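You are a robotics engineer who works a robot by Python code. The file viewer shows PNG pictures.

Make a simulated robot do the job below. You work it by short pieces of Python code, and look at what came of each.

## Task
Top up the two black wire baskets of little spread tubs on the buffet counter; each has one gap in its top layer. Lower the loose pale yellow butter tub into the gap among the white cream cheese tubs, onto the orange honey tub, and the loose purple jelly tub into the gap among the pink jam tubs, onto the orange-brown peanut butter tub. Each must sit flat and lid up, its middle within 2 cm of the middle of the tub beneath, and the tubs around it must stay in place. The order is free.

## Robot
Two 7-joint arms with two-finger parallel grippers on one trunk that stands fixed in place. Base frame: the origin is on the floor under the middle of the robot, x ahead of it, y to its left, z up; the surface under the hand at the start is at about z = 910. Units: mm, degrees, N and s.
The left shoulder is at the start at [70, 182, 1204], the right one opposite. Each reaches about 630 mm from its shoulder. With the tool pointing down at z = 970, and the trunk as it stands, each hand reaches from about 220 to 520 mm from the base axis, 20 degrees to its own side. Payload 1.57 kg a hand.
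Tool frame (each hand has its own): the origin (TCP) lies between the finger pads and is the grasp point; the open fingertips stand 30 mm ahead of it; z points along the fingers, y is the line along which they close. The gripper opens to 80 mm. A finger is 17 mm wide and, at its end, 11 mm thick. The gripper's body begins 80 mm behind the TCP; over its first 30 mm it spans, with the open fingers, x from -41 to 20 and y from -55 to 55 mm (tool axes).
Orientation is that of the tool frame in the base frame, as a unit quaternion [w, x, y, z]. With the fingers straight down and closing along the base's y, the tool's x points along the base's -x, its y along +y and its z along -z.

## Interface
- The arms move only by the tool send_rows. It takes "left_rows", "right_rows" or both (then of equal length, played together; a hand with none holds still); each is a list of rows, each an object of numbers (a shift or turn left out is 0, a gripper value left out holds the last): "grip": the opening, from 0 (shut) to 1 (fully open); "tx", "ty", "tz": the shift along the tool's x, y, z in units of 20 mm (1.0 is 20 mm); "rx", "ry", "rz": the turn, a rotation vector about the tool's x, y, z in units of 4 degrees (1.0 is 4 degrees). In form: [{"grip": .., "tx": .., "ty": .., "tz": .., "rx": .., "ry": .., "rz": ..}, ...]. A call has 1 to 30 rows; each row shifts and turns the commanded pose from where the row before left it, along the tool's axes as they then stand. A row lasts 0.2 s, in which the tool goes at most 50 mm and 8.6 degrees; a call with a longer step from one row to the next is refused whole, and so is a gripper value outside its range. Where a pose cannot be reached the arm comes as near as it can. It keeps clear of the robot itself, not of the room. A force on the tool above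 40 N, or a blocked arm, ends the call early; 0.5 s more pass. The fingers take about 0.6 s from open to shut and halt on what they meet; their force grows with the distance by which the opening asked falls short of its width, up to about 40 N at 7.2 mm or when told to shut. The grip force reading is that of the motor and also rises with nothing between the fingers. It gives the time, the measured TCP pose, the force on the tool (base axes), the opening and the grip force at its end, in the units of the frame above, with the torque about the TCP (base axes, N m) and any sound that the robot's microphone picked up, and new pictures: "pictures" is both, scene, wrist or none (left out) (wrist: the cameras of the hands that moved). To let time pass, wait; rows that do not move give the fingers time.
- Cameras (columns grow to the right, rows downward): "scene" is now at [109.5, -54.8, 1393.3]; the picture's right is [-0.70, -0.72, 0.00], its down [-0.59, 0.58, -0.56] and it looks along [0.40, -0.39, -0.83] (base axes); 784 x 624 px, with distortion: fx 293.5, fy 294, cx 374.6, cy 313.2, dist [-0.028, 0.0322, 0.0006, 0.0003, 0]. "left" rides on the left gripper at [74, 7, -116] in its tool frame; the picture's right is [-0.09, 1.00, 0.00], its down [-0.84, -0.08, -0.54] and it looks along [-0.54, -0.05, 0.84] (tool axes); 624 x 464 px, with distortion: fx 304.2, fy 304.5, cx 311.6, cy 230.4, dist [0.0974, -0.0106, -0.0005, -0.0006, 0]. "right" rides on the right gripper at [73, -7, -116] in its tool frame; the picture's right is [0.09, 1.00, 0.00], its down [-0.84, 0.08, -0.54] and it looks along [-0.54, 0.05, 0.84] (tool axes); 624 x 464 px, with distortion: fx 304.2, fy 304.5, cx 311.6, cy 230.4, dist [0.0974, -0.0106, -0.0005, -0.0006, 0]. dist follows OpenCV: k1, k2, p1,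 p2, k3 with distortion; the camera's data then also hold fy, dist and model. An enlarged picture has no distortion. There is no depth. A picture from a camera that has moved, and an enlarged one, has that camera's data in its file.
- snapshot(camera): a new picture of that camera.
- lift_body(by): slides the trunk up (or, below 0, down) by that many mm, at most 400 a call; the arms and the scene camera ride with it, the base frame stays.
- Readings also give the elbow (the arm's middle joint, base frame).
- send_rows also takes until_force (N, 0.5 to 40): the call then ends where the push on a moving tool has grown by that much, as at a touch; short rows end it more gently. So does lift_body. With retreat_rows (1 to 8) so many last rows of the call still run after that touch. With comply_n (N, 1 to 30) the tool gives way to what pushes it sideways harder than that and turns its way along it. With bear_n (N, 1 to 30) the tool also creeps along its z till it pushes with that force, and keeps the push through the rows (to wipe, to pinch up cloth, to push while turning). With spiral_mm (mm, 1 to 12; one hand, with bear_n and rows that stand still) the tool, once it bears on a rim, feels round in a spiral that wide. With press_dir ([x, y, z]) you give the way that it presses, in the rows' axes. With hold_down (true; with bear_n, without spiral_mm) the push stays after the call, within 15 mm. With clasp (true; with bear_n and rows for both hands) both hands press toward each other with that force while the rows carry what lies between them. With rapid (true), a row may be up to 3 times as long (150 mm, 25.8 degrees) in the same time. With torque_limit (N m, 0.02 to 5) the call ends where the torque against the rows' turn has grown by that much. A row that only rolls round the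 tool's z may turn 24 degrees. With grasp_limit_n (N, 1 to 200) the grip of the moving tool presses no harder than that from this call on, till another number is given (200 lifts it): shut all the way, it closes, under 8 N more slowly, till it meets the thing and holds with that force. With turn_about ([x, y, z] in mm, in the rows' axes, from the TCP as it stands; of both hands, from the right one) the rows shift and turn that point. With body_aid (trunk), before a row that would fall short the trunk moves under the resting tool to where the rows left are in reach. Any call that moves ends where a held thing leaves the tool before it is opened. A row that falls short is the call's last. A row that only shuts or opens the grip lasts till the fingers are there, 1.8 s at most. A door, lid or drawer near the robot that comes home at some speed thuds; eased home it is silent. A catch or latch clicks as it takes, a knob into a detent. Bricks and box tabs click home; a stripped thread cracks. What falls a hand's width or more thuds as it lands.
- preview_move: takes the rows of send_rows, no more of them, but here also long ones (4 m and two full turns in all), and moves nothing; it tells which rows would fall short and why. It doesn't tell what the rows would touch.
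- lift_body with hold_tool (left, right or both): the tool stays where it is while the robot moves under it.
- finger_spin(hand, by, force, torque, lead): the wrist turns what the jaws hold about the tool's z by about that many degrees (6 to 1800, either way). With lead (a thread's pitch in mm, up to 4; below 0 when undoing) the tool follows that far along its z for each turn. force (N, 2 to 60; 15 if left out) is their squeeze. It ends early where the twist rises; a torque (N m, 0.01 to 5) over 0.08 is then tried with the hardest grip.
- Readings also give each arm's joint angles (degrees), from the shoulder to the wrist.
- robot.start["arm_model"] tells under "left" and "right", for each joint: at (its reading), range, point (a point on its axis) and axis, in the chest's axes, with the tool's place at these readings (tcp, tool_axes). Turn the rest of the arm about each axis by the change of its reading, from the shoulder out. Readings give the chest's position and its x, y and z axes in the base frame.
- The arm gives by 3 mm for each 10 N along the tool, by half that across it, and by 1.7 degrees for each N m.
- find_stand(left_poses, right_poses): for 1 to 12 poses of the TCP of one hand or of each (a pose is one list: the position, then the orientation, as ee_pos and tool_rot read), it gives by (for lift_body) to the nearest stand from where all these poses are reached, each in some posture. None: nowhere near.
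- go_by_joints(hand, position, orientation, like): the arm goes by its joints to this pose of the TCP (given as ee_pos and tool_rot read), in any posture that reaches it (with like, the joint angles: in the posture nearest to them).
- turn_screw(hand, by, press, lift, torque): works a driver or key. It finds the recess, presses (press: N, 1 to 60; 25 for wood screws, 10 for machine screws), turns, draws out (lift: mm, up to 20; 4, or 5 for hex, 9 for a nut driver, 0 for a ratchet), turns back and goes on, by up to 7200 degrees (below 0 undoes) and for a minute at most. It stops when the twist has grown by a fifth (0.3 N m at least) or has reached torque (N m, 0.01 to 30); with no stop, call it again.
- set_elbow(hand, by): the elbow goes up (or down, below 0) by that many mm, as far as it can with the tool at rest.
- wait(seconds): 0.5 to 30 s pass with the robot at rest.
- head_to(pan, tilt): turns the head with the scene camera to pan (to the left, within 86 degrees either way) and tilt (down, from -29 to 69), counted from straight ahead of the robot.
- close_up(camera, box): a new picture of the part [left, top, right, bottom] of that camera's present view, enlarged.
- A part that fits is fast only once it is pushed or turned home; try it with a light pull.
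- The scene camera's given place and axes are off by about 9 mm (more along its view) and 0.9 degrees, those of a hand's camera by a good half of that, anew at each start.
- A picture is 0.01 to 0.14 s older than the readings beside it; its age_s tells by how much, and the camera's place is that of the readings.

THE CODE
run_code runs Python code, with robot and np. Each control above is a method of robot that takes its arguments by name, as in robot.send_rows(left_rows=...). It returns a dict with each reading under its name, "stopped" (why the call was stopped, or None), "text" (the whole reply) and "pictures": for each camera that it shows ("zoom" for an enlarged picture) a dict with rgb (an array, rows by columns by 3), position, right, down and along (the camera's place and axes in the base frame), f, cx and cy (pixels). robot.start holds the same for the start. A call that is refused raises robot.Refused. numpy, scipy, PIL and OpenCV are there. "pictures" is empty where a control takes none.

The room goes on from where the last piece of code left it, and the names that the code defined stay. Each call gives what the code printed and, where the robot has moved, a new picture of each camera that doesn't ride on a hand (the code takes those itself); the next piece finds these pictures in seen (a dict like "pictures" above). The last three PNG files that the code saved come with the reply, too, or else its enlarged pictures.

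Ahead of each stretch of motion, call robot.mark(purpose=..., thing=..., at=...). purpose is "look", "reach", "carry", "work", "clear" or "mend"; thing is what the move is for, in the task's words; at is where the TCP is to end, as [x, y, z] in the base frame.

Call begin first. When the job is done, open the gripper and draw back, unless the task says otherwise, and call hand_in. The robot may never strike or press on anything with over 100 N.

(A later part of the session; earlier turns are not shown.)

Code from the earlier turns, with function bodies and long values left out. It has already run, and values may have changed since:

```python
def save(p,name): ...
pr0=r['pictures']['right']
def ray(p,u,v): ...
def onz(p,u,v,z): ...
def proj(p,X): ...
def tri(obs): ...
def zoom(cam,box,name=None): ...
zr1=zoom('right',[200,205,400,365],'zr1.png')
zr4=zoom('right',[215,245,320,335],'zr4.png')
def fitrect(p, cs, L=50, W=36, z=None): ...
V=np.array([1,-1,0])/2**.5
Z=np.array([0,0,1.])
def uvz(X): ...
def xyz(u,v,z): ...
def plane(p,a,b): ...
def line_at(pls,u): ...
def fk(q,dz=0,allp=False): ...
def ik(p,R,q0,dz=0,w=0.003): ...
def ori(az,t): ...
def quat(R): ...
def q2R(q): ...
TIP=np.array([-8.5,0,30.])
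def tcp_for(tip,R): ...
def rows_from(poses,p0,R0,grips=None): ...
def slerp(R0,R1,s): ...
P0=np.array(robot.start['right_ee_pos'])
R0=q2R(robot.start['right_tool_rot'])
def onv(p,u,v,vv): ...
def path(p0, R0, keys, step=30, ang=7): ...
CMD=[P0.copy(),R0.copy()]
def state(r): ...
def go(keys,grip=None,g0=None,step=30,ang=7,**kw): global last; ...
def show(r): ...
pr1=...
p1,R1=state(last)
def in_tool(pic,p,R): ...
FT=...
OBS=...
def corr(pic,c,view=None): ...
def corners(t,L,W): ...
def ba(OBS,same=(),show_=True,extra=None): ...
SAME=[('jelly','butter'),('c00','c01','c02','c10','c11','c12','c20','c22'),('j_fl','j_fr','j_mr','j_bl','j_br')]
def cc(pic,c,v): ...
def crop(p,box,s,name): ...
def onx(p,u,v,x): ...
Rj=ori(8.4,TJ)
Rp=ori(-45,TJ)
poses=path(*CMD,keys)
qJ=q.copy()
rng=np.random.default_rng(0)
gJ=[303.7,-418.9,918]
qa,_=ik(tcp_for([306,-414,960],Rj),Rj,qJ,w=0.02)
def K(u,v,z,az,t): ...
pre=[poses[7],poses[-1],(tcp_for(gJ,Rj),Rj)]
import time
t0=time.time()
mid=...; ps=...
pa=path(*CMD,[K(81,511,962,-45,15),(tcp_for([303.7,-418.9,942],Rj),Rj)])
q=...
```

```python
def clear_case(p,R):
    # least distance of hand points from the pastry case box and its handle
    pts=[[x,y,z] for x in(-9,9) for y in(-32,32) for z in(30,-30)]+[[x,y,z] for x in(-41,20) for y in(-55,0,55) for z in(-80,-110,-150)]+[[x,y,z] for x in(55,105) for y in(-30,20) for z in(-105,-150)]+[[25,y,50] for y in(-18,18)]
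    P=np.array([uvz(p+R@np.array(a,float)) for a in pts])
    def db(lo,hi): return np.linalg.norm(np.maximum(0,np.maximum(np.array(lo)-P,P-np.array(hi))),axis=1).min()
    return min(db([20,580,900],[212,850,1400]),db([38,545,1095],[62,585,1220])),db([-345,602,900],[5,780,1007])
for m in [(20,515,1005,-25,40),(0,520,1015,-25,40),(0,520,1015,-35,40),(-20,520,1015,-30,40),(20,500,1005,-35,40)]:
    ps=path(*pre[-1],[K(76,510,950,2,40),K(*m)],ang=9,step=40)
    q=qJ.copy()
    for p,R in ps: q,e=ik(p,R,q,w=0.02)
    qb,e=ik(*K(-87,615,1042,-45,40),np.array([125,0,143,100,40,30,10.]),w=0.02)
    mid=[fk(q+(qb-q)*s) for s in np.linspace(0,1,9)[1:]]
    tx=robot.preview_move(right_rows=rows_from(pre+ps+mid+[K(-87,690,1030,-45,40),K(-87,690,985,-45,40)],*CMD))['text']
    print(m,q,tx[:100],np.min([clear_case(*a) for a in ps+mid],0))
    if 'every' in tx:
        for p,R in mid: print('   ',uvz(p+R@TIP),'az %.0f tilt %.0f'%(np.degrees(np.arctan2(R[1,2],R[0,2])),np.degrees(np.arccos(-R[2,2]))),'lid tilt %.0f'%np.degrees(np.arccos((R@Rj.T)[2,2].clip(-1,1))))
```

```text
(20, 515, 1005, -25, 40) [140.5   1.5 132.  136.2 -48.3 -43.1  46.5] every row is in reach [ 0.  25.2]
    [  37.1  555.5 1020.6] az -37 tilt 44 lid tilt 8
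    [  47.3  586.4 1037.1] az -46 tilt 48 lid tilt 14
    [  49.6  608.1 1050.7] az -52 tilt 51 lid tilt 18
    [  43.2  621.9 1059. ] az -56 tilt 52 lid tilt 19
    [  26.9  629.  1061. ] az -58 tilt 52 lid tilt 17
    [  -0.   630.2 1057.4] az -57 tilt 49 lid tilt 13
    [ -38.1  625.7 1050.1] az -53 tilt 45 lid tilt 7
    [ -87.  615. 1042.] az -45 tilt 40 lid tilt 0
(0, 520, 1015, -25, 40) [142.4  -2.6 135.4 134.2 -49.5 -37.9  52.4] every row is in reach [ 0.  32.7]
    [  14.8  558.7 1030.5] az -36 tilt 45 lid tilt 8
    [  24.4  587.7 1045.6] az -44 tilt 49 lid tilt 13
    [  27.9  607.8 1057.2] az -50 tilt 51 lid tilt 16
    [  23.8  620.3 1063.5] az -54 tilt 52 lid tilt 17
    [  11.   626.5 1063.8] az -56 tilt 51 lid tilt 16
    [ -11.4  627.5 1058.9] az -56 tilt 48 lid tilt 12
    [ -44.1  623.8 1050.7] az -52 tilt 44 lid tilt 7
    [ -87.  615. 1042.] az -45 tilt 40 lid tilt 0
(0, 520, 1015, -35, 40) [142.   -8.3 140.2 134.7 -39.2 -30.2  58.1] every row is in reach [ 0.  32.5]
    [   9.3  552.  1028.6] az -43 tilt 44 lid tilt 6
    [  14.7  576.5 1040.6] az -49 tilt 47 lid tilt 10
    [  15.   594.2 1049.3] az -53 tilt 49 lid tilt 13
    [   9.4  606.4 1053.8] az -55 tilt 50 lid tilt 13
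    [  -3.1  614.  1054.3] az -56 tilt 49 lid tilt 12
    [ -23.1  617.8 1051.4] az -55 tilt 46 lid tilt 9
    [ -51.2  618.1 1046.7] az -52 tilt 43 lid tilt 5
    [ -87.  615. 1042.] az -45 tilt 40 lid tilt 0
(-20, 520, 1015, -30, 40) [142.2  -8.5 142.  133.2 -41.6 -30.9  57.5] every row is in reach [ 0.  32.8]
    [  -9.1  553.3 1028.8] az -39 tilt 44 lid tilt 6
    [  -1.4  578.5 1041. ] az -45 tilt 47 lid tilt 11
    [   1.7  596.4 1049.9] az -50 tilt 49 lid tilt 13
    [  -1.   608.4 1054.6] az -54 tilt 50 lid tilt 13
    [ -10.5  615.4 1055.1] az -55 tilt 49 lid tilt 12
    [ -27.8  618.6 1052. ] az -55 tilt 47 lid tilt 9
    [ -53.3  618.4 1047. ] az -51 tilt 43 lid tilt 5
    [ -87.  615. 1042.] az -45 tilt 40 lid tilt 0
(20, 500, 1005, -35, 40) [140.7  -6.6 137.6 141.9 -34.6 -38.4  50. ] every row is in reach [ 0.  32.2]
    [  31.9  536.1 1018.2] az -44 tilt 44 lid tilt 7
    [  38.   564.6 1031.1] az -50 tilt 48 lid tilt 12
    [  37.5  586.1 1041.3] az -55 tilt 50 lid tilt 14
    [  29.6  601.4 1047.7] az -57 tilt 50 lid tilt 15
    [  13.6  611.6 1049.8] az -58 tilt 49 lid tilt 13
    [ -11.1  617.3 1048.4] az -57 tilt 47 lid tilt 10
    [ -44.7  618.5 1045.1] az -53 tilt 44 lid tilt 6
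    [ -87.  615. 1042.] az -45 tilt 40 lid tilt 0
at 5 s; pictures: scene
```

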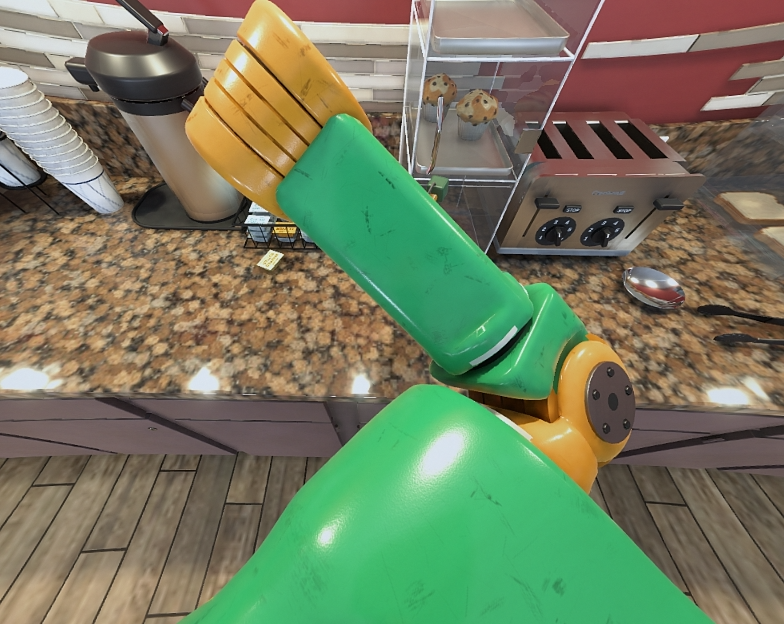

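```python
def desc(p,R): return '%s az %.0f tilt %.0f'%(uvz(p+R@TIP),np.degrees(np.arctan2(R[1,2],R[0,2])),np.degrees(np.arccos(-R[2,2])))
qn=np.array(last['right_joint angles'])
for g in ([129,38,120,108,96,65,-153],[150,48,119,108,85,45,-151]):
    qp,e=ik(*poses[-1],np.array(g,float),w=0.02);print(qp,e)
    mid=[fk(qn+(qp-qn)*s) for s in np.linspace(0,1,13)[1:]]
    for a in mid: print(desc(*a),np.round(clear_case(*a)))
    ps=path(tcp_for(gJ,Rj),Rj,[K(76,510,950,4,40),K(-10,530,1020,-22,40),K(-80,605,1040,-42,40),K(-87,688,1035,-45,40)],ang=9,step=40)
    print(robot.preview_move(right_rows=rows_from(mid+[(tcp_for(gJ,Rj),Rj)]+ps+[K(-87,690,985,-45,40)],*CMD))['text'][:150])
t0=time.time();n=0
while time.time()-t0<40:
    via=(rng.uniform(-50,30),rng.uniform(500,590),rng.uniform(1000,1060),rng.uniform(-72,-45),rng.uniform(28,46))
    ps=path(*pre[-1],[K(76,510,950,0,40),K(*via),K(-75,625,1040,(via[3]-45)/2,40),K(-87,688,1035,-45,40)],ang=8,step=35)
    cl=np.min([clear_case(*a) for a in ps],0)
    if cl[0]<22 or cl[1]<12 or len(ps)>26: continue
    tx=robot.preview_move(right_rows=rows_from(pre+ps+[K(-87,690,985,-45,40)],*CMD))['text']
    print(np.round(via),np.round(cl),tx[:80])
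```

```text
[ 128.7   38.   120.4  108.1   95.8   64.9 -153.2] 7.744124008378154e-05
[102.5 492.9 965.2] az -90 tilt 37 [ 13. 111.]
[115.6 475.3 954.6] az -98 tilt 32 [ 12. 122.]
[121.4 458.4 944.1] az -105 tilt 26 [ 12. 128.]
[120.8 444.1 934.4] az -112 tilt 19 [  8. 115.]
[115.1 434.1 926.3] az -118 tilt 12 [  6. 105.]
[106.  429.4 920.3] az -118 tilt 5 [ 7. 98.]
[ 95.5 430.6 916.7] az 19 tilt 3 [10. 96.]
[ 85.3 437.8 916. ] az 30 tilt 10 [ 16. 100.]
[ 77.4 450.5 918.1] az 26 tilt 18 [ 24. 111.]
[ 73.3 467.9 923.2] az 21 tilt 25 [ 26. 110.]
[ 74.4 488.6 931.2] az 15 tilt 33 [26. 91.]
[ 81.5 511.  942. ] az 8 tilt 40 [32. 78.]
every row is in reach
[ 149.9   47.3  120.5  108.1   82.9   45.6 -153. ] 0.00025799485214351276
[ 99.1 502.4 972.6] az -87 tilt 38 [  9. 102.]
[111.4 494.1 968.1] az -91 tilt 33 [  8. 116.]
[118.7 485.4 962.2] az -93 tilt 28 [  6. 122.]
[121.3 477.5 955.8] az -93 tilt 22 [  1. 128.]
[119.8 471.6 949.6] az -88 tilt 16 [  3. 124.]
[115.1 468.3 944.1] az -71 tilt 11 [  3. 117.]
[108.4 468.  939.9] az -35 tilt 10 [  3. 115.]
[100.7 471.1 937.3] az -5 tilt 13 [  2. 119.]
[ 93.1 477.4 936.3] az 7 tilt 19 [ 12. 114.]
[ 86.8 486.5 937. ] az 10 tilt 26 [ 25. 103.]
[ 82.7 497.9 939. ] az 10 tilt 33 [30. 89.]
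[ 81.5 511.  942. ] az 8 tilt 40 [32. 78.]
every row is in reach
[ -12.  519. 1021.  -66.   33.] [24. 28.] right hand would fall short: row 13, 14, 15, 16, 17, 18, 19, 20, 21 (row 13: joi
[  -3.  512. 1005.  -63.   45.] [25. 27.] right hand would fall short: row 12, 13, 14, 15, 16, 17, 18, 19, 20, 21 (row 12:
[ -20.  511. 1026.  -55.   35.] [28. 28.] right hand would fall short: row 12, 13, 14, 15, 16, 19, 20 (row 12: the arm wou
[ -16.  512. 1040.  -52.   31.] [24. 28.] right hand would fall short: row 12, 18, 19 (row 12: the arm would meet the robo
[ -44.  501. 1018.  -61.   45.] [30. 28.] right hand would fall short: row 9, 10, 11, 12, 13, 14, 15, 16, 17, 18, 19, 20, 
[ -20.  522. 1018.  -61.   45.] [26. 28.] right hand would fall short: row 12, 13, 14, 15, 16, 18, 19, 20, 21 (row 12: the
[  -1.  501. 1007.  -68.   34.] [24. 26.] right hand would fall short: row 13, 14, 15, 16, 17, 18, 19, 20, 21, 22 (row 13:
[ -21.  508. 1039.  -53.   35.] [28. 28.] right hand would fall short: row 12, 13, 14, 15, 16, 19, 20 (row 12: the arm wou
[ -33.  537. 1026.  -45.   43.] [24. 28.] right hand would fall short: row 11, 17, 18 (row 11: the arm would meet the robo
[ -40.  511. 1055.  -61.   43.] [30. 28.] right hand would fall short: row 11, 12, 13, 14, 15, 16, 17, 18, 19, 20, 21 (row
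[ -43.  540. 1017.  -58.   43.] [25. 26.] right hand would fall short: row 11, 12, 13, 14, 15, 18, 19 (row 11: the arm wou
[ -36.  543. 1035.  -51.   45.] [22. 28.] right hand would fall short: row 11, 12, 17, 18 (row 11: the arm would meet the 
[  -6.  516. 1023.  -64.   45.] [24. 28.] right hand would fall short: row 10, 12, 13, 14, 15, 16, 17, 18, 19, 20, 21 (row
[ -37.  526. 1041.  -53.   40.] [29. 28.] right hand would fall short: row 11, 12, 13, 14, 18, 19 (row 11: the arm would m
[ -20.  504. 1058.  -58.   41.] [30. 28.] right hand would fall short: row 12, 13, 14, 15, 16, 17, 19, 20, 21 (row 12: the
[ -28.  507. 1041.  -50.   40.] [30. 28.] right hand would fall short: row 11, 12, 13, 14, 18, 19 (row 11: the arm would m
[ -38.  509. 1058.  -54.   41.] [30. 28.] right hand would fall short: row 11, 12, 13, 14, 15, 19, 20 (row 11: the arm wou
[  -5.  506. 1051.  -61.   35.] [27. 28.] right hand would fall short: row 12, 13, 14, 15, 16, 17, 18, 19, 20, 21 (row 12:
[ -39.  510. 1031.  -57.   37.] [30. 28.] right hand would fall short: row 11, 12, 13, 14, 15, 19, 20 (row 11: the arm wou
[ -35.  508. 1020.  -54.   39.] [30. 28.] right hand would fall short: row 11, 12, 13, 14, 15, 19, 20 (row 11: the arm wou
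[ -10.  522. 1050.  -60.   43.] [23. 28.] right hand would fall short: row 12, 13, 14, 15, 16, 18, 19, 20 (row 12: the arm
[ -38.  533. 1052.  -59.   34.] [23. 28.] right hand would fall short: row 12, 13, 14, 15, 16, 18, 19, 20 (row 12: the arm
[  -5.  509. 1008.  -50.   32.] [24. 25.] right hand would fall short: row 19, 20 (row 19: joint 7 at its end (1 is at the
[ -44.  531. 1034.  -46.   42.] [30. 28.] right hand would fall short: row 11, 12, 17, 18 (row 11: the arm would meet the 
[ -12.  518. 1016.  -71.   38.] [24. 28.] right hand would fall short: row 13, 14, 15, 16, 17, 18, 19, 20, 21, 22 (row 13:
[ -48.  522. 1058.  -70.   31.] [24. 28.] right hand would fall short: row 12, 13, 14, 15, 16, 17, 18, 19, 20, 21 (row 12:
[ -32.  507. 1009.  -69.   35.] [29. 26.] right hand would fall short: row 12, 13, 14, 15, 16, 17, 18, 19, 20, 21, 22 (row
[ -31.  500. 1002.  -45.   32.] [27. 26.] right hand would fall short: row 12, 18, 19 (row 12: the arm would meet the robo
[ -48.  519. 1027.  -58.   30.] [23. 28.] right hand would fall short: row 12, 13, 14, 15, 18, 19, 20 (row 12: the arm wou
[ -49.  517. 1059.  -56.   30.] [23. 28.] right hand would fall short: row 12, 13, 14, 15, 19, 20 (row 12: the arm would m
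[ -50.  537. 1026.  -58.   40.] [28. 28.] right hand would fall short: row 11, 12, 13, 14, 15, 18, 19 (row 11: the arm wou
[ -38.  529. 1003.  -45.   36.] [23. 18.] right hand would fall short: row 17, 18 (row 17: joint 7 at its end (1 is at the
[  -2.  509. 1033.  -55.   43.] [25. 28.] right hand would fall short: row 10, 12, 13, 14, 15, 19, 20 (row 10: joint 4 at 
[   3.  501. 1003.  -71.   38.] [24. 25.] right hand would fall short: row 13, 14, 15, 16, 17, 18, 19, 20, 21, 22, 23 (row
[ -18.  508. 1012.  -45.   45.] [30. 28.] right hand would fall short: row 9, 10, 11, 12, 13, 18, 19 (row 9: joint 4 at it
[ -50.  507. 1041.  -66.   40.] [30. 28.] right hand would fall short: row 11, 12, 13, 14, 15, 16, 17, 18, 19, 20, 21 (row
[ -33.  536. 1020.  -65.   42.] [26. 28.] right hand would fall short: row 12, 13, 14, 15, 16, 17, 18, 19, 20 (row 12: the
[  -9.  502. 1013.  -66.   44.] [30. 28.] right hand would fall short: row 10, 11, 12, 13, 14, 15, 16, 17, 18, 19, 20, 21,
[   1.  501. 1046.  -46.   43.] [28. 28.] right hand would fall short: row 9, 10, 11, 12, 18, 19 (row 9: joint 4 at its en
[ -15.  513. 1024.  -57.   38.] [29. 28.] right hand would fall short: row 12, 13, 14, 15, 18, 19, 20 (row 12: the arm wou
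[ -36.  537. 1015.  -66.   39.] [26. 23.] right hand would fall short: row 12, 13, 14, 15, 16, 17, 18, 19, 20 (row 12: the
[ -40.  519. 1055.  -69.   32.] [26. 28.] right hand would fall short: row 12, 13, 14, 15, 16, 17, 18, 19, 20, 21 (row 12:
at 5 s; pictures: scene
```

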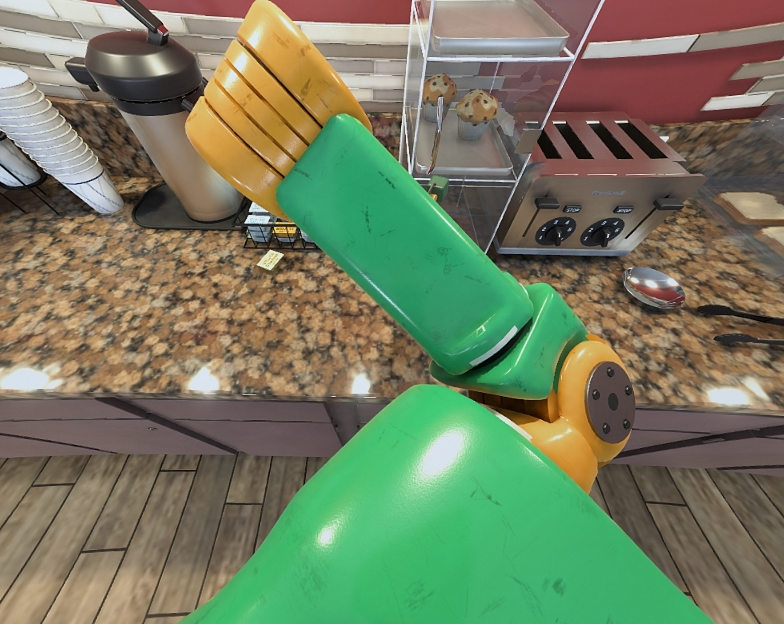

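```python
zh=zoom('scene',[380,80,510,215],'zh.png')
pa_=plane(cc(seen['scene'],'s',-2),(435,155),(441,105));pb_=plane(cc(zr1,'r',0),(76,245),(35,395))
for z in (1110,1150,1200):
    print(uvz(np.linalg.solve(np.array([pa_[0],pb_[0],Z]),[pa_[1],pb_[1],z])))
def clear_case(p,R,tub=True):
    pts=[[x,y,z] for x in(-9,9) for y in((-32,32) if tub else (-45,45)) for z in(30,-30)]+[[x,y,z] for x in(-41,20) for y in(-55,0,55) for z in(-80,-110,-150)]+[[x,y,z] for x,z in((90,-104),(112,-140),(80,-162)) for y in(-28,14)]
    if tub: pts+=[[-8.5+25*s*.77+3,y,30+25*s*.64-4] for y in(-18,18) for s in(-1,1)]+[[-16+20*s*.77,y,39+20*s*.64] for y in(-14,14) for s in(-1,1)]
    P=np.array([uvz(p+R@np.array(a,float)) for a in pts])
    def db(lo,hi): return np.linalg.norm(np.maximum(0,np.maximum(np.array(lo)-P,P-np.array(hi))),axis=1).min()
    return min(db([20,580,900],[212,850,1400]),db([40,550,1100],[58,585,1220])),db([-345,602,900],[5,780,1007])
ps=path(tcp_for(gJ,Rj),Rj,[K(76,510,950,4,40),K(-15,525,1020,-22,40),K(-80,605,1040,-42,40),K(-87,688,1035,-45,40)],ang=9,step=40)
print('carry',np.min([clear_case(*a) for a in ps],0))
for mid in [(95,425,960,-45,0),(95,440,960,-45,0),(90,450,958,-45,5),(95,430,955,-45,5),(90,440,958,-45,10),(85,460,958,-40,10),(95,420,955,-45,-3)]:
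    pa=path(*CMD,[K(*mid),(tcp_for([303.7,-418.9,942],Rj),Rj)],ang=8,step=40)
    print(mid,len(pa),np.round(np.min([clear_case(*a,False) for a in pa],0)),'low %.0f'%min((p+R@[x,y,30])[2] for p,R in pa for x in(-9,9) for y in(-45,45)),robot.preview_move(right_rows=rows_from((pa+[(tcp_for(gJ,Rj),Rj)]+ps[1::2]+[K(-87,690,985,-45,40)]),*CMD))['text'][:150])
```

```text
[  53.2  552.9 1110. ]
[  50.3  552.5 1150. ]
[  46.7  552.  1200. ]
carry [28.  16.2]
(95, 425, 960, -45, 0) 18 [13. 79.] low 942 every row is in reach
(95, 440, 960, -45, 0) 18 [ 5. 77.] low 942 every row is in reach
(90, 450, 958, -45, 5) 17 [ 3. 76.] low 942 right hand would fall short: row 23, 24 (row 23: joint 7 at its end (1 is at the shoulder); short by 8.0 mm and 1.0 degrees; another posture of the ar
(95, 430, 955, -45, 5) 17 [20. 79.] low 941 right hand would fall short: row 23, 24 (row 23: joint 7 at its end (1 is at the shoulder); short by 9.0 mm and 0.0 degrees; another posture of the ar
(90, 440, 958, -45, 10) 16 [23. 78.] low 942 right hand would fall short: row 22, 23 (row 22: joint 7 at its end (1 is at the shoulder); short by 8.0 mm and 0.0 degrees; another posture of the ar
(85, 460, 958, -40, 10) 16 [ 8. 75.] low 942 right hand would fall short: row 22, 23 (row 22: joint 7 at its end (1 is at the shoulder); short by 9.0 mm and 0.0 degrees; another posture of the ar
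(95, 420, 955, -45, -3) 18 [11. 79.] low 940 every row is in reach
at 5 s; pictures: scene, zh.png
```

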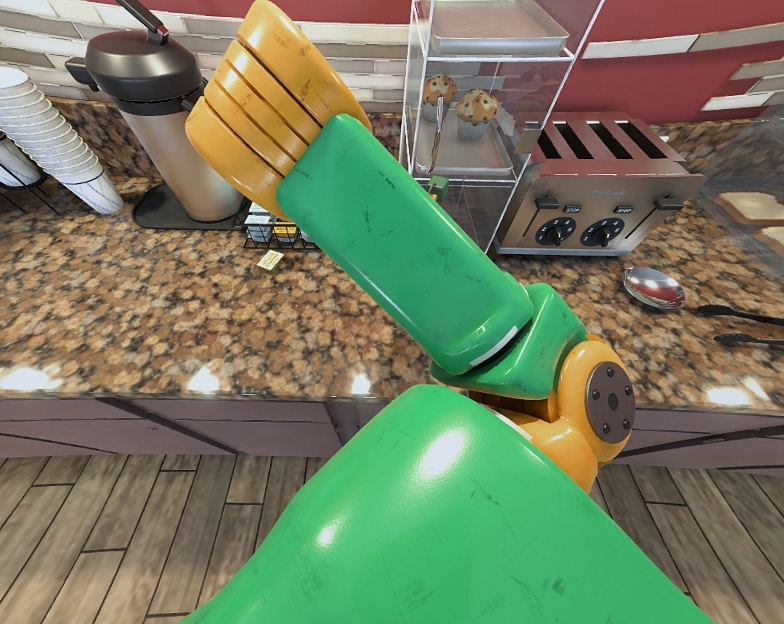

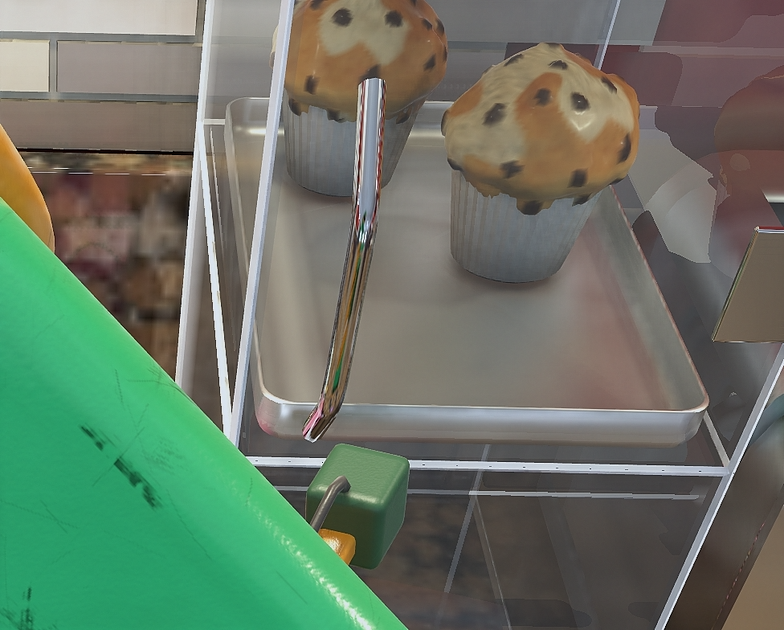

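```python
res_=[]
for u in (95,115):
  for v in (395,410):
    for az in (-60,-40):
      for t in (0,-4):
        mid=(u,v,952,az,t)
        pa=path(*CMD,[K(*mid),(tcp_for([303.7,-418.9,942],Rj),Rj)],ang=8,step=40)
        print(mid,len(pa),np.round(np.min([clear_case(*a,False) for a in pa],0)),'low %.0f'%min((p+R@[x,y,30])[2] for p,R in pa for x in(-9,9) for y in(-45,45)),robot.preview_move(right_rows=rows_from((pa+[(tcp_for(gJ,Rj),Rj)]+ps[1::2]+[K(-87,690,985,-45,40)]),*CMD))['text'][:100])
print(clear_case(*CMD,False))
```

```text
(95, 395, 952, -60, 0) 18 [25. 83.] low 937 right hand would fall short: row 24, 25 (row 24: joint 7 at its end (1 is at the shoulder); short by
(95, 395, 952, -60, -4) 19 [25. 82.] low 937 right hand would fall short: row 25, 26 (row 25: joint 7 at its end (1 is at the shoulder); short by
(95, 395, 952, -40, 0) 18 [25. 81.] low 939 right hand would fall short: row 24, 25 (row 24: joint 7 at its end (1 is at the shoulder); short by
(95, 395, 952, -40, -4) 19 [25. 81.] low 939 right hand would fall short: row 25, 26 (row 25: joint 7 at its end (1 is at the shoulder); short by
(95, 410, 952, -60, 0) 18 [25. 81.] low 937 right hand would fall short: row 11 (row 11: joint 1 at its end (1 is at the shoulder); short by 1.0
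(95, 410, 952, -60, -4) 19 [25. 80.] low 937 every row is in reach
(95, 410, 952, -40, 0) 18 [25. 80.] low 939 right hand would fall short: row 24, 25 (row 24: joint 7 at its end (1 is at the shoulder); short by
(95, 410, 952, -40, -4) 19 [13. 79.] low 939 every row is in reach
(115, 395, 952, -60, 0) 18 [25. 84.] low 937 right hand would fall short: row 24, 25 (row 24: joint 7 at its end (1 is at the shoulder); short by
(115, 395, 952, -60, -4) 19 [25. 83.] low 937 every row is in reach
(115, 395, 952, -40, 0) 18 [25. 83.] low 939 every row is in reach
(115, 395, 952, -40, -4) 19 [25. 82.] low 939 every row is in reach
(115, 410, 952, -60, 0) 18 [25. 83.] low 937 right hand would fall short: row 24, 25 (row 24: joint 7 at its end (1 is at the shoulder); short by
(115, 410, 952, -60, -4) 19 [25. 82.] low 937 every row is in reach
(115, 410, 952, -40, 0) 18 [25. 81.] low 939 every row is in reach
(115, 410, 952, -40, -4) 19 [23. 80.] low 939 every row is in reach
(np.float64(32.09930298904692), np.float64(70.98201764420251))
at 5 s; pictures: scene
```

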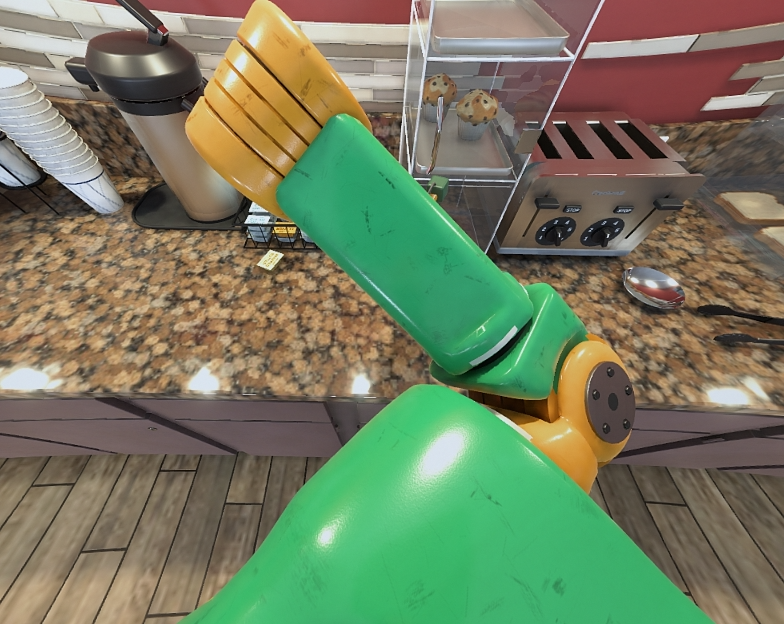

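```python
keys=[K(118,402,952,-45,-3),(tcp_for([302.7,-419,940],Rj),Rj)]
pa=path(*CMD,keys,ang=7,step=40)
tx=robot.preview_move(right_rows=rows_from((pa+[(tcp_for(gJ,Rj),Rj)]+ps[1::2]+[K(-87,690,985,-45,40)]),*CMD))['text'];print(tx,len(pa),np.min([clear_case(*a,False) for a in pa],0))
if 'every row' in tx:
    robot.mark(purpose='reach',thing='loose purple jelly tub',at=[float(x) for x in tcp_for(gJ,Rj)])
    r=go(keys,grip=0.66,ang=7,step=40)
    pr2=r['pictures']['right'];save(pr2,'r2.png');p2,R2=state(r)
    zj2=zoom('right',[225,160,385,290],'zj2.png')
```

```text
every row is in reach 21 [25.6 80.5]
stopped None | tcp [ 290.2 -421.8  967.1] cmd [ 290.1 -420.9  968.4] roterr [-0.4  0.1  0.1] tip [ 302.8 -420.1  938.6] uvz [ 83.  511.2 938.6]
F [0.7, 0.1, 0.7] open 53.1 gf 0.1 q [156.9, 50.2, 118.9, 108.7, 79.2, 40.2, -153.6] elbow [130.4, -362.3, 1313.4] chest [2.3, -0.0, 1204.5]
at 11 s; pictures: scene, r2.png, zj2.png
```

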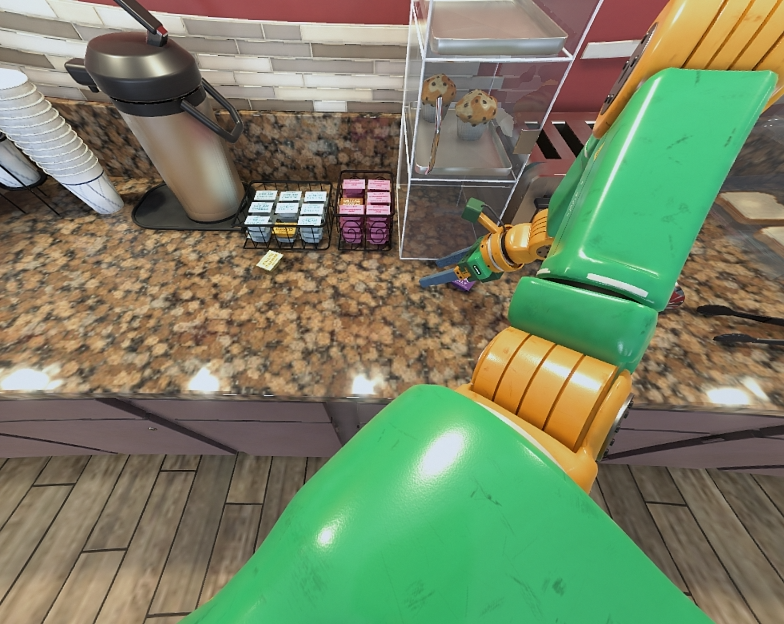

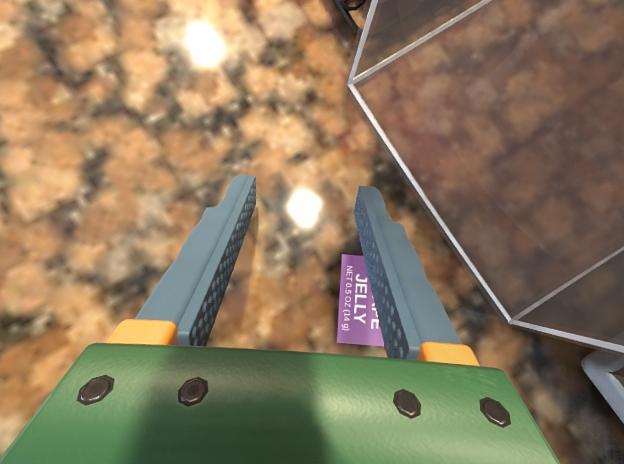

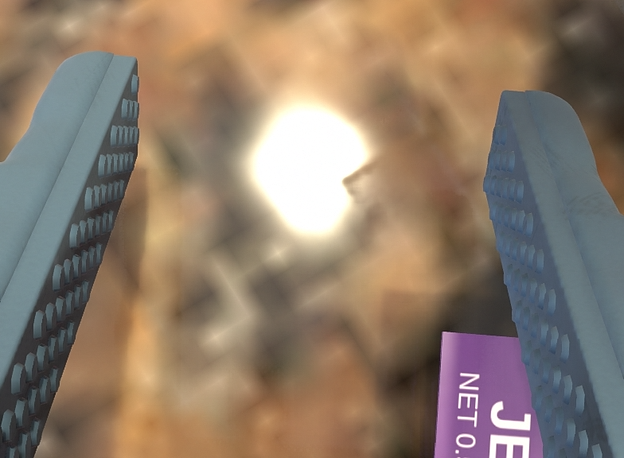

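```python
print(last['text'])
zj2=zoom('right',[290,240,440,352],'zj2.png')
zs4=zoom('scene',[315,165,425,255],'zs4.png')
zs5=zoom('scene',[405,235,505,315],'zs5.png')
```

```text
t: 10.7
left_ee_pos: [345.5, 250.6, 1169.0]
left_tool_rot: [-0.001, -0.002, 1.0, 0.0]
left_wrist_force: [0.5, 0.2, -0.1]
left_wrist_torque: [0.01, 0.02, 0.02]
left_opening: 80.0
left_grasp_force: 0.1
left_joint angles: [131.9, 53.8, -103.8, 88.4, 114.3, -110.8, 36.2]
left_elbow: [184.2, 344.3, 1299.7]
right_ee_pos: [290.2, -421.8, 967.1]
right_tool_rot: [-0.022, 0.937, 0.071, 0.34]
right_wrist_force: [0.7, 0.1, 0.7]
right_wrist_torque: [0.01, 0.04, 0.03]
right_opening: 53.1
right_grasp_force: 0.1
right_joint angles: [156.9, 50.2, 118.9, 108.7, 79.2, 40.2, -153.6]
right_elbow: [130.4, -362.3, 1313.4]
right joints allow a turn about the tool's z of: [320.0, -20.0]
trunk travel left (down, up): [-842.0, 98.0]
chest position: [2.3, -0.0, 1204.5]
chest axes: [[1.0, 0.0, -0.0018], [0.0, 1.0, 0.0007], [0.0018, -0.0007, 1.0]]
head pan, tilt: [-44.4, 55.9]
at 11 s; pictures: zj2.png, zs4.png, zs5.png
```

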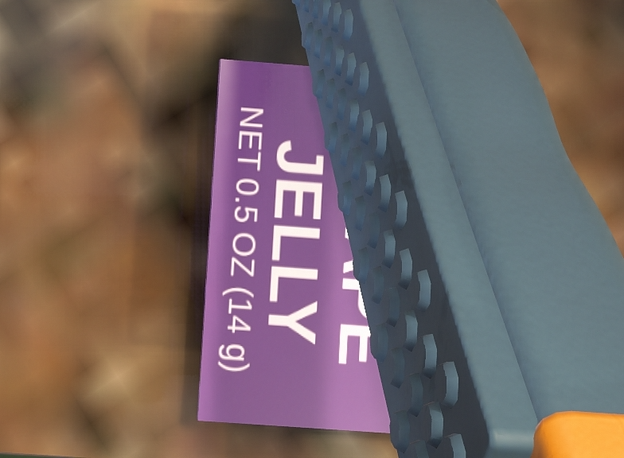

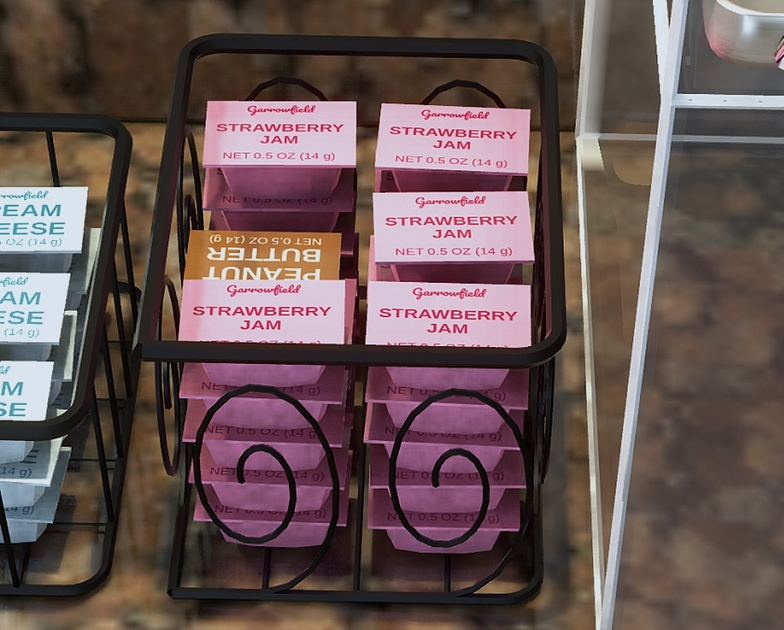

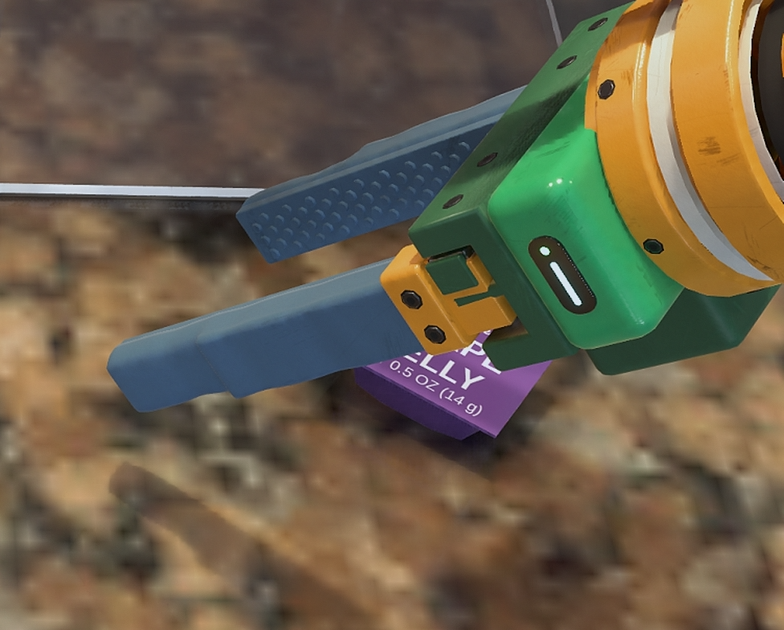

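```python
print(zs4['position'],zs4['along'])
OBS+=[('jelly2','r',2,zj2,[None,None,(198,421),(219,59)]),('jelly2','s',-3,zs5,[None,None,(496,436),(361,366)]),
('j_bl','s',-3,zs4,[(207,101),(357,101),(356,165),(203,166)]),
('j_br','s',-3,zs4,[(381,103),(530,110),(528,174),(375,167)]),
('j_mr','s',-3,zs4,[(373,193),(528,191),(534,261),(375,263)]),
('j_fl','s',-3,zs4,[(183,279),(345,279),None,None]),
('j_fr','s',-3,zs4,[(368,281),(530,285),None,None]),
('pb','s',-3,zs4,[None,None,(191,230),(342,233)]),
('j_mr','r',0,zr4,[(131,319),None,None,(219,251)]),
('j_bl','r',0,zr1,[(133,398),(61,352),(107,311),(179,366)]),
('c02','s',-3,zs4,[None,(88,187),(82,250),None]),('c12','s',-3,zs4,[None,(70,274),(63,343),None]),('c22','s',-3,zs4,[None,(53,362),None,None])]
SAME[0]=('jelly','butter','jelly2')
def layers(C,L,W,Tb):
    h=(Tb['j_fl'][2]-Tb['c11'][2])/2
    return np.array([Tb['j_fl'][2]-Tb['pb'][2]-h,Tb['c11'][2]-Tb['honey'][2]-h])/0.5
C,L,W,Vw,Tb=ba(OBS,SAME,extra=layers)
print('case',[uvz(onz(cc(pr2,'r',2),*c,910)) for c in [(351,84),(511,322)]],[uvz(onz(cc(pr1,'r',1),*c,910)) for c in [(183,187),(385,71)]])
print(fitrect(cc(zj2,'r',2),[None,None,(198,421),(219,59)],L,W))
```

```text
[ 108.5  -55.8 1394.1] [ 0.4 -0.4 -0.8]
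cost 134.6626599066893 306 L,W 49.93058435707443 36.11726055867584
{'r': [3.19, 1.83, -0.06, 0.5, -0.12, -0.36], 's': [3.16, 3.51, 7.12, -0.18, 0.35, -0.84], 'l': [-1.69, 4.34, 6.15, 0.17, 0.41, 0.22]}
jelly [ 304.3 -418.6  923.4 -171.4] uvz [ 80.8 511.1 923.4] sd [0.8 0.7 1.7 0.3]
butter [ 579.5 -209.3  923.3  112.8] uvz [-261.8  557.8  923.3] sd [2.1 1.5 1.7 0.4]
honey [ 620.6 -280.9  943.5   44.9] uvz [-240.2  637.5  943.5] sd [2.4 1.5 1.8 0.5]
c22 [ 583.  -323.9  959.3 -133.5] uvz [-183.2  641.2  959.3] sd [2.1 1.3 1.8 0.7]
c20 [ 663.7 -239.8  959.4 -137.2] uvz [-299.8  638.9  959.4] sd [2.7 1.6 1.8 0.8]
c10 [ 699.6 -273.5  959.4 -134.1] uvz [-301.3  688.1  959.4] sd [2.9 1.7 1.8 0.5]
pb [ 553.2 -423.1  975.4   45.5] uvz [-92.  690.3 975.4] sd [1.9 1.3 1.8 0.5]
j_fl [ 516.2 -391.5  991.6 -132.7] uvz [-88.1 641.8 991.6] sd [1.7 1.1 1.8 0.5]
j_fr [ 476.9 -431.9  991.6 -134.8] uvz [-31.8 642.6 991.6] sd [1.5 1.1 1.8 0.6]
c00 [ 732.2 -306.6  959.4 -132.2] uvz [-300.9  734.5  959.4] sd [3.  1.8 1.8 0.7]
c01 [ 689.8 -347.8  959.4 -131.5] uvz [-241.9  733.7  959.4] sd [2.7 1.7 1.8 0.6]
c02 [ 647.8 -390.9  959.4 -131.6] uvz [-181.7  734.4  959.4] sd [2.4 1.6 1.8 0.6]
c11 [ 657.7 -316.5  959.5 -131.3] uvz [-241.2  688.9  959.5] sd [2.6 1.6 1.8 0.6]
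c12 [ 614.7 -356.2  959.4 -133. ] uvz [-182.8  686.5  959.4] sd [2.3 1.5 1.8 0.6]
jelly2 [ 262.1 -467.6  923.3 -171. ] uvz [145.3 516.  923.3] sd [1.  0.9 1.7 0.4]
j_bl [ 583.9 -458.8  991.7 -132.8] uvz [-88.5 737.3 991.7] sd [2.1 1.5 1.8 0.6]
j_br [ 543.5 -499.2  991.6 -136.7] uvz [-31.4 737.3 991.6] sd [1.9 1.6 1.8 0.7]
j_mr [ 509.6 -465.8  991.5 -131.8] uvz [-31.  689.7 991.5] sd [1.7 1.3 1.8 0.5]
case [array([ 21.1, 585.5, 910. ]), array([204.9, 585.2, 910. ])] [array([ 22., 583., 910.]), array([206.8, 584.3, 910. ])]
[ 262.2 -467.4  924.2 -171.     0. ]
at 11 s; pictures: none, as the robot has not moved
```

```python
def line_atv(pls,v):
    A=np.array([p[0] for p in pls]+[V]);b=np.array([p[1] for p in pls]+[v]);return uvz(np.linalg.lstsq(A,b,rcond=None)[0])
a=plane(cc(zs4,'s',-3),(150,330),(182,80));b=plane(cc(zr1,'r',0),(345,302),(160,406))
for v in (640,690,740): print(line_atv([a,b],v))
print([uvz(onz(cc(zs4,'s',-3),*c,1005)) for c in [(156,200),(177,200),(544,200),(563,200)]])
Rj=ori(9,40);gJ=[260.6,-467.8,918.3]
pa=path(*CMD,[(tcp_for([260.6,-467.8,936],Rj),Rj)],step=15)
ck=[K(140,514,952,6,40),K(70,510,1000,-8,40),K(-20,528,1028,-24,40),K(-80,605,1042,-42,40),K(-87,686,1035,-45,40)]
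ps=path(tcp_for(gJ,Rj),Rj,ck,ang=6,step=25)
print(len(pa),len(ps),np.min([clear_case(*a) for a in ps],0),robot.preview_move(right_rows=rows_from(pa+[(tcp_for(gJ,Rj),Rj)]+ps+[K(-87,690,985,-45,40)],*CMD))['text'])
q=np.array(last['right_joint angles'])
for p,R in pa+ps:
    q,e=ik(p,R,q,w=0.02);print(desc(p,R),q,round(e,1))
```

```text
[-119.5  640.  1003.2]
[-120.6  690.  1001.4]
[-121.6  740.   999.6]
[array([-123. ,  679.8, 1005. ]), array([-116.5,  680. , 1005. ]), array([  -2.9,  684.5, 1005. ]), array([   3. ,  684.8, 1005. ])]
5 19 [29.8 16.2] every row is in reach
[ 90.3 510.9 939.5] az 8 tilt 40 [ 156.    50.9  118.2  106.4   77.3   42.1 -151.3] 0.0
[106.3 512.1 938.5] az 9 tilt 40 [ 155.3   52.3  115.4  102.9   74.8   45.6 -149.5] 0.0
[122.4 513.3 937.5] az 9 tilt 40 [ 154.6   53.9  112.9   99.1   72.7   49.1 -147.9] 0.0
[138.5 514.5 936.5] az 9 tilt 40 [ 154.    55.9  110.6   94.9   70.8   52.5 -146.3] 0.0
[146.5 515.1 936. ] az 9 tilt 40 [ 153.7   57.   109.5   92.7   70.    54.2 -145.6] 0.0
[145.5 514.8 930.6] az 8 tilt 40 [ 153.9   57.7  110.1   93.5   71.1   52.6 -146.6] 0.0
[141.1 514.2 949.1] az 6 tilt 40 [ 155.6   52.5  108.1   98.2   72.8   52.8 -145.7] 0.0
[131.  513.  965.1] az 3 tilt 40 [ 157.5   46.7  107.6  105.3   76.6   50.4 -145.7] 0.0
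[112.8 511.2 978.9] az -1 tilt 40 [ 159.3   40.5  109.6  113.5   82.2   46.1 -146.4] 0.0
[ 90.9 509.9 990.5] az -4 tilt 40 [ 160.3   34.5  113.5  121.    89.8   41.3 -147.6] 0.0
[  69.9  510.  1000. ] az -8 tilt 40 [ 160.2   28.9  118.5  126.7   98.9   37.4 -148.7] 0.0
[  48.8  510.6 1008.1] az -12 tilt 40 [ 158.6   22.9  124.3  131.   109.3   35.  -149.1] 0.0
[  25.7  511.5 1015.3] az -15 tilt 40 [ 156.    15.9  130.8  134.   119.7   33.3 -147.4] 0.0
[   3.4  515.1 1021.4] az -19 tilt 40 [ 153.9    9.3  137.3  134.4  128.3   30.3 -143.3] 0.0
[ -15.1  523.6 1026.5] az -23 tilt 40 [ 152.3    4.7  142.9  131.9  134.1   25.4 -138.2] 0.0
[ -29.1  538.2 1030.9] az -27 tilt 40 [ 149.5    0.9  146.   126.7  134.3   20.4 -128.7] 0.0
[ -43.6  555.4 1035.2] az -31 tilt 40 [ 144.6   -4.7  146.   119.6  123.3   17.3 -106.8] 0.0
[ -58.   573.8 1038.9] az -35 tilt 40 [140.2  -7.7 146.  111.2 104.1  13.5 -79. ] 0.1
[ -71.4  592.1 1041.4] az -39 tilt 40 [130.6 -15.3 137.4 101.7  84.9  20.6 -46.3] 0.0
[ -82.5  609.2 1042. ] az -42 tilt 40 [122.4 -18.1 129.7  92.2  75.9  26.6 -27.2] 0.0
[ -88.9  629.1 1041.3] az -43 tilt 40 [116.9 -15.9 125.   82.7  71.3  30.4 -18.3] 0.0
[ -90.2  652.4 1039.5] az -44 tilt 40 [111.5 -11.4 120.7  71.5  67.5  34.3 -10.5] 0.0
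[ -88.6  673.5 1036.9] az -45 tilt 40 [106.9  -6.1 117.2  60.1  64.7  37.8  -3.7] 0.0
[ -87.  686. 1035.] az -45 tilt 40 [104.   -2.2 115.1  52.1  63.   40.3   0.9] 0.0
at 11 s; pictures: scene
```

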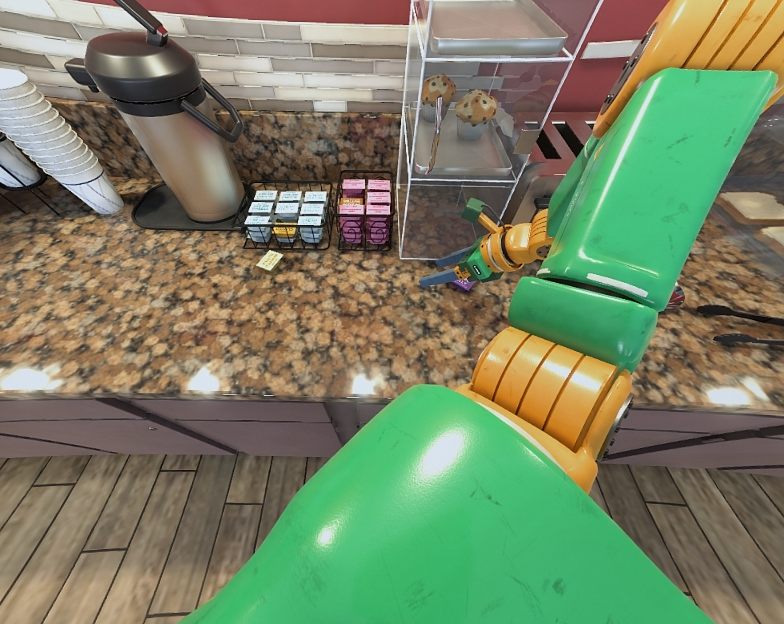

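```python
robot.mark(purpose='mend',thing='loose purple jelly tub',at=[float(x) for x in tcp_for([260.6,-467.3,939],Rj)])
r=go([(tcp_for([260.6,-467.3,939],Rj),Rj)],step=15)
pr3=r['pictures']['right'];save(pr3,'r3.png');p3,R3=state(r)
zj3=zoom('right',[220,160,390,290],'zj3.png')
```

```text
stopped None | tcp [ 246.6 -469.5  968.1] cmd [ 248.  -469.3  967.4] roterr [ 0.1 -0.1  0.2] tip [ 259.3 -467.4  939.7] uvz [147.2 513.9 939.7]
F [0.3, -0.6, -0.7] open 53.1 gf 0.0 q [151.2, 55.5, 108.9, 93.6, 72.0, 56.9, -146.7] elbow [127.8, -373.3, 1295.9] chest [2.1, -0.3, 1204.0]
at 12 s; pictures: scene, r3.png, zj3.png
```

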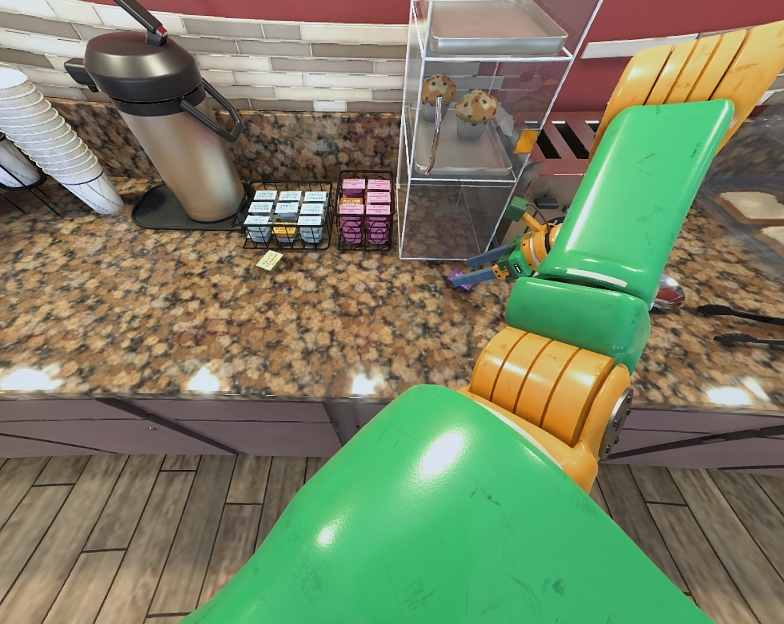

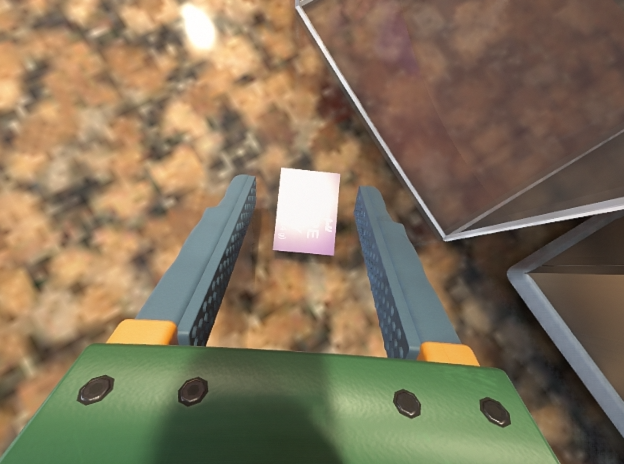

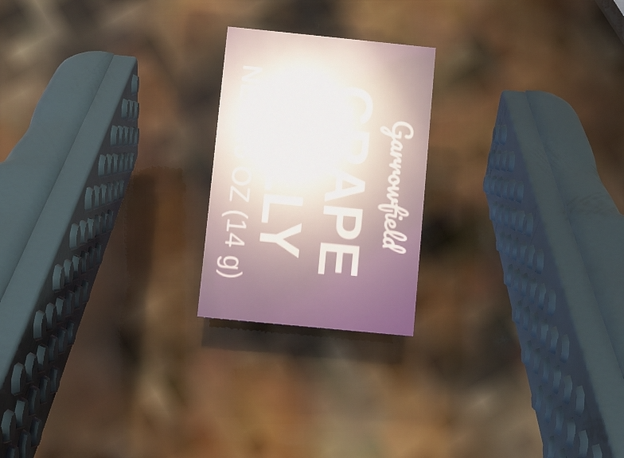

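```python
cs=[(436,47),(413,336),(197,316),(228,26)]
OBS.append(('jelly2','r',3,zj3,cs))
t=in_tool(zj3,p3,R3)
FT+=[(t,[8.5,-26.55,30],(137,57)),(t,[-8.5,-26.55,30],(139,154)),(t,[8.5,26.55,30],(501,90)),(t,[-8.5,26.55,30],(483,186))]
C,L,W,Vw,Tb=ba(OBS,SAME,extra=layers,show_=False)
print(C,L,W,Tb['jelly2'],Vw[3])
print(fitrect(corr(zj3,C['r']),cs,50,36),fitrect(zj3,cs,50,36))
for t,X,px in FT: print(X,proj(corr(t,C['r']),X)-px)
zs6=zoom('scene',[430,250,500,306],'zs6.png')
```

```text
{'r': array([ 3.4,  1.9, -0.1,  0.5, -0.2, -0.4]), 's': array([ 3.3,  3.2,  6.7, -0.2,  0.3, -0.8]), 'l': array([-1.6,  4.4,  6.1,  0.2,  0.4,  0.2])} 49.953164653515266 36.11349003948099 [ 262.  -468.   923.4 -171.3] [-0.4  0.   0.2 -0.  -0.  -0. ]
[ 262.1 -468.5  923.9 -171.4    0.3] [ 261.9 -465.8  923.4 -171.8    0.4]
[8.5, -40, 30] [-0.6 -0.9]
[-8.5, -40, 30] [-1.3  5.6]
[8.5, 40, 30] [-2.3  2.4]
[-8.5, 40, 30] [-4.9  5.1]
[8.5, -34.05, 30] [  4.  -13.9]
[-8.5, -34.05, 30] [ 3.5 -6.7]
[8.5, 34.05, 30] [  2.4 -12.7]
[-8.5, 34.05, 30] [ 0.2 -6.9]
[8.5, -26.55, 30] [ 2.3 -1.4]
[-8.5, -26.55, 30] [0.3 5.3]
[8.5, 26.55, 30] [ 1.1 -0.6]
[-8.5, 26.55, 30] [-0.7  3.7]
at 12 s; pictures: zs6.png
```

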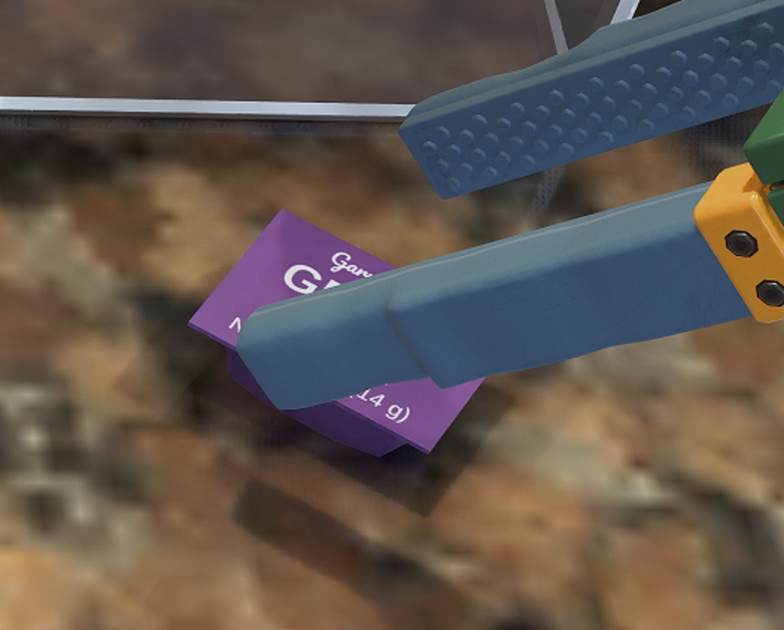

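```python
for pic,pp,RR in [(pr0,P0,R0),(pr1,p1,R1),(pr2,p2,R2),(pr3,p3,R3),(pr3,*CMD)]:
    t=in_tool(pic,pp,RR);print(t['position'],np.round(t['along'],4).tolist())
Rj=ori(8.7,40)
g=tcp_for([260.9,-468.3,918.0],Rj)
robot.mark(purpose='reach',thing='loose purple jelly tub',at=[float(x) for x in g])
r=go([(g,Rj)],step=7)
r=robot.send_rows(right_rows=[{'grip':0.0}],grasp_limit_n=8,pictures='wrist');last=r;show(r)
pr4=r['pictures']['right'];p4,R4=state(r)
zj4=zoom('right',[220,145,390,275],'zj4.png')
zs7=zoom('scene',[430,250,500,306],'zs7.png')
```

```text
[  72.6   -6.6 -115.5] [-0.5396, 0.051, 0.8403]
[  71.6   -6.8 -116.2] [-0.5406, 0.05, 0.8398]
[  74.    -8.1 -117. ] [-0.5385, 0.0475, 0.8412]
[  72.9   -6.9 -115.1] [-0.5436, 0.0504, 0.8379]
[  72.    -6.7 -116.7] [-0.5413, 0.0489, 0.8394]
stopped None | tcp [ 247.8 -471.9  946.6] cmd [ 248.3 -470.2  946.4] roterr [0.1 0.  0. ] tip [ 260.4 -469.9  918.2] uvz [148.1 516.4 918.2]
F [0.4, -0.1, -0.3] open 53.1 gf 0.2 q [149.8, 60.3, 112.5, 90.8, 72.2, 53.9, -147.8] elbow [121.5, -381.8, 1278.5] chest [2.1, -0.3, 1204.0]
stopped None | tcp [ 248.1 -471.8  946.8] cmd [ 248.3 -470.2  946.4] roterr [0.1 0.  0. ] tip [ 260.7 -469.8  918.4] uvz [147.8 516.6 918.4]
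F [0.7, -0.7, 2.5] open 34.4 gf 8.6 q [149.8, 60.2, 112.6, 90.8, 72.2, 53.8, -147.7] elbow [121.5, -381.8, 1278.5] chest [1.9, -0.0, 1204.0]
at 15 s; pictures: scene, zj4.png, zs7.png
```

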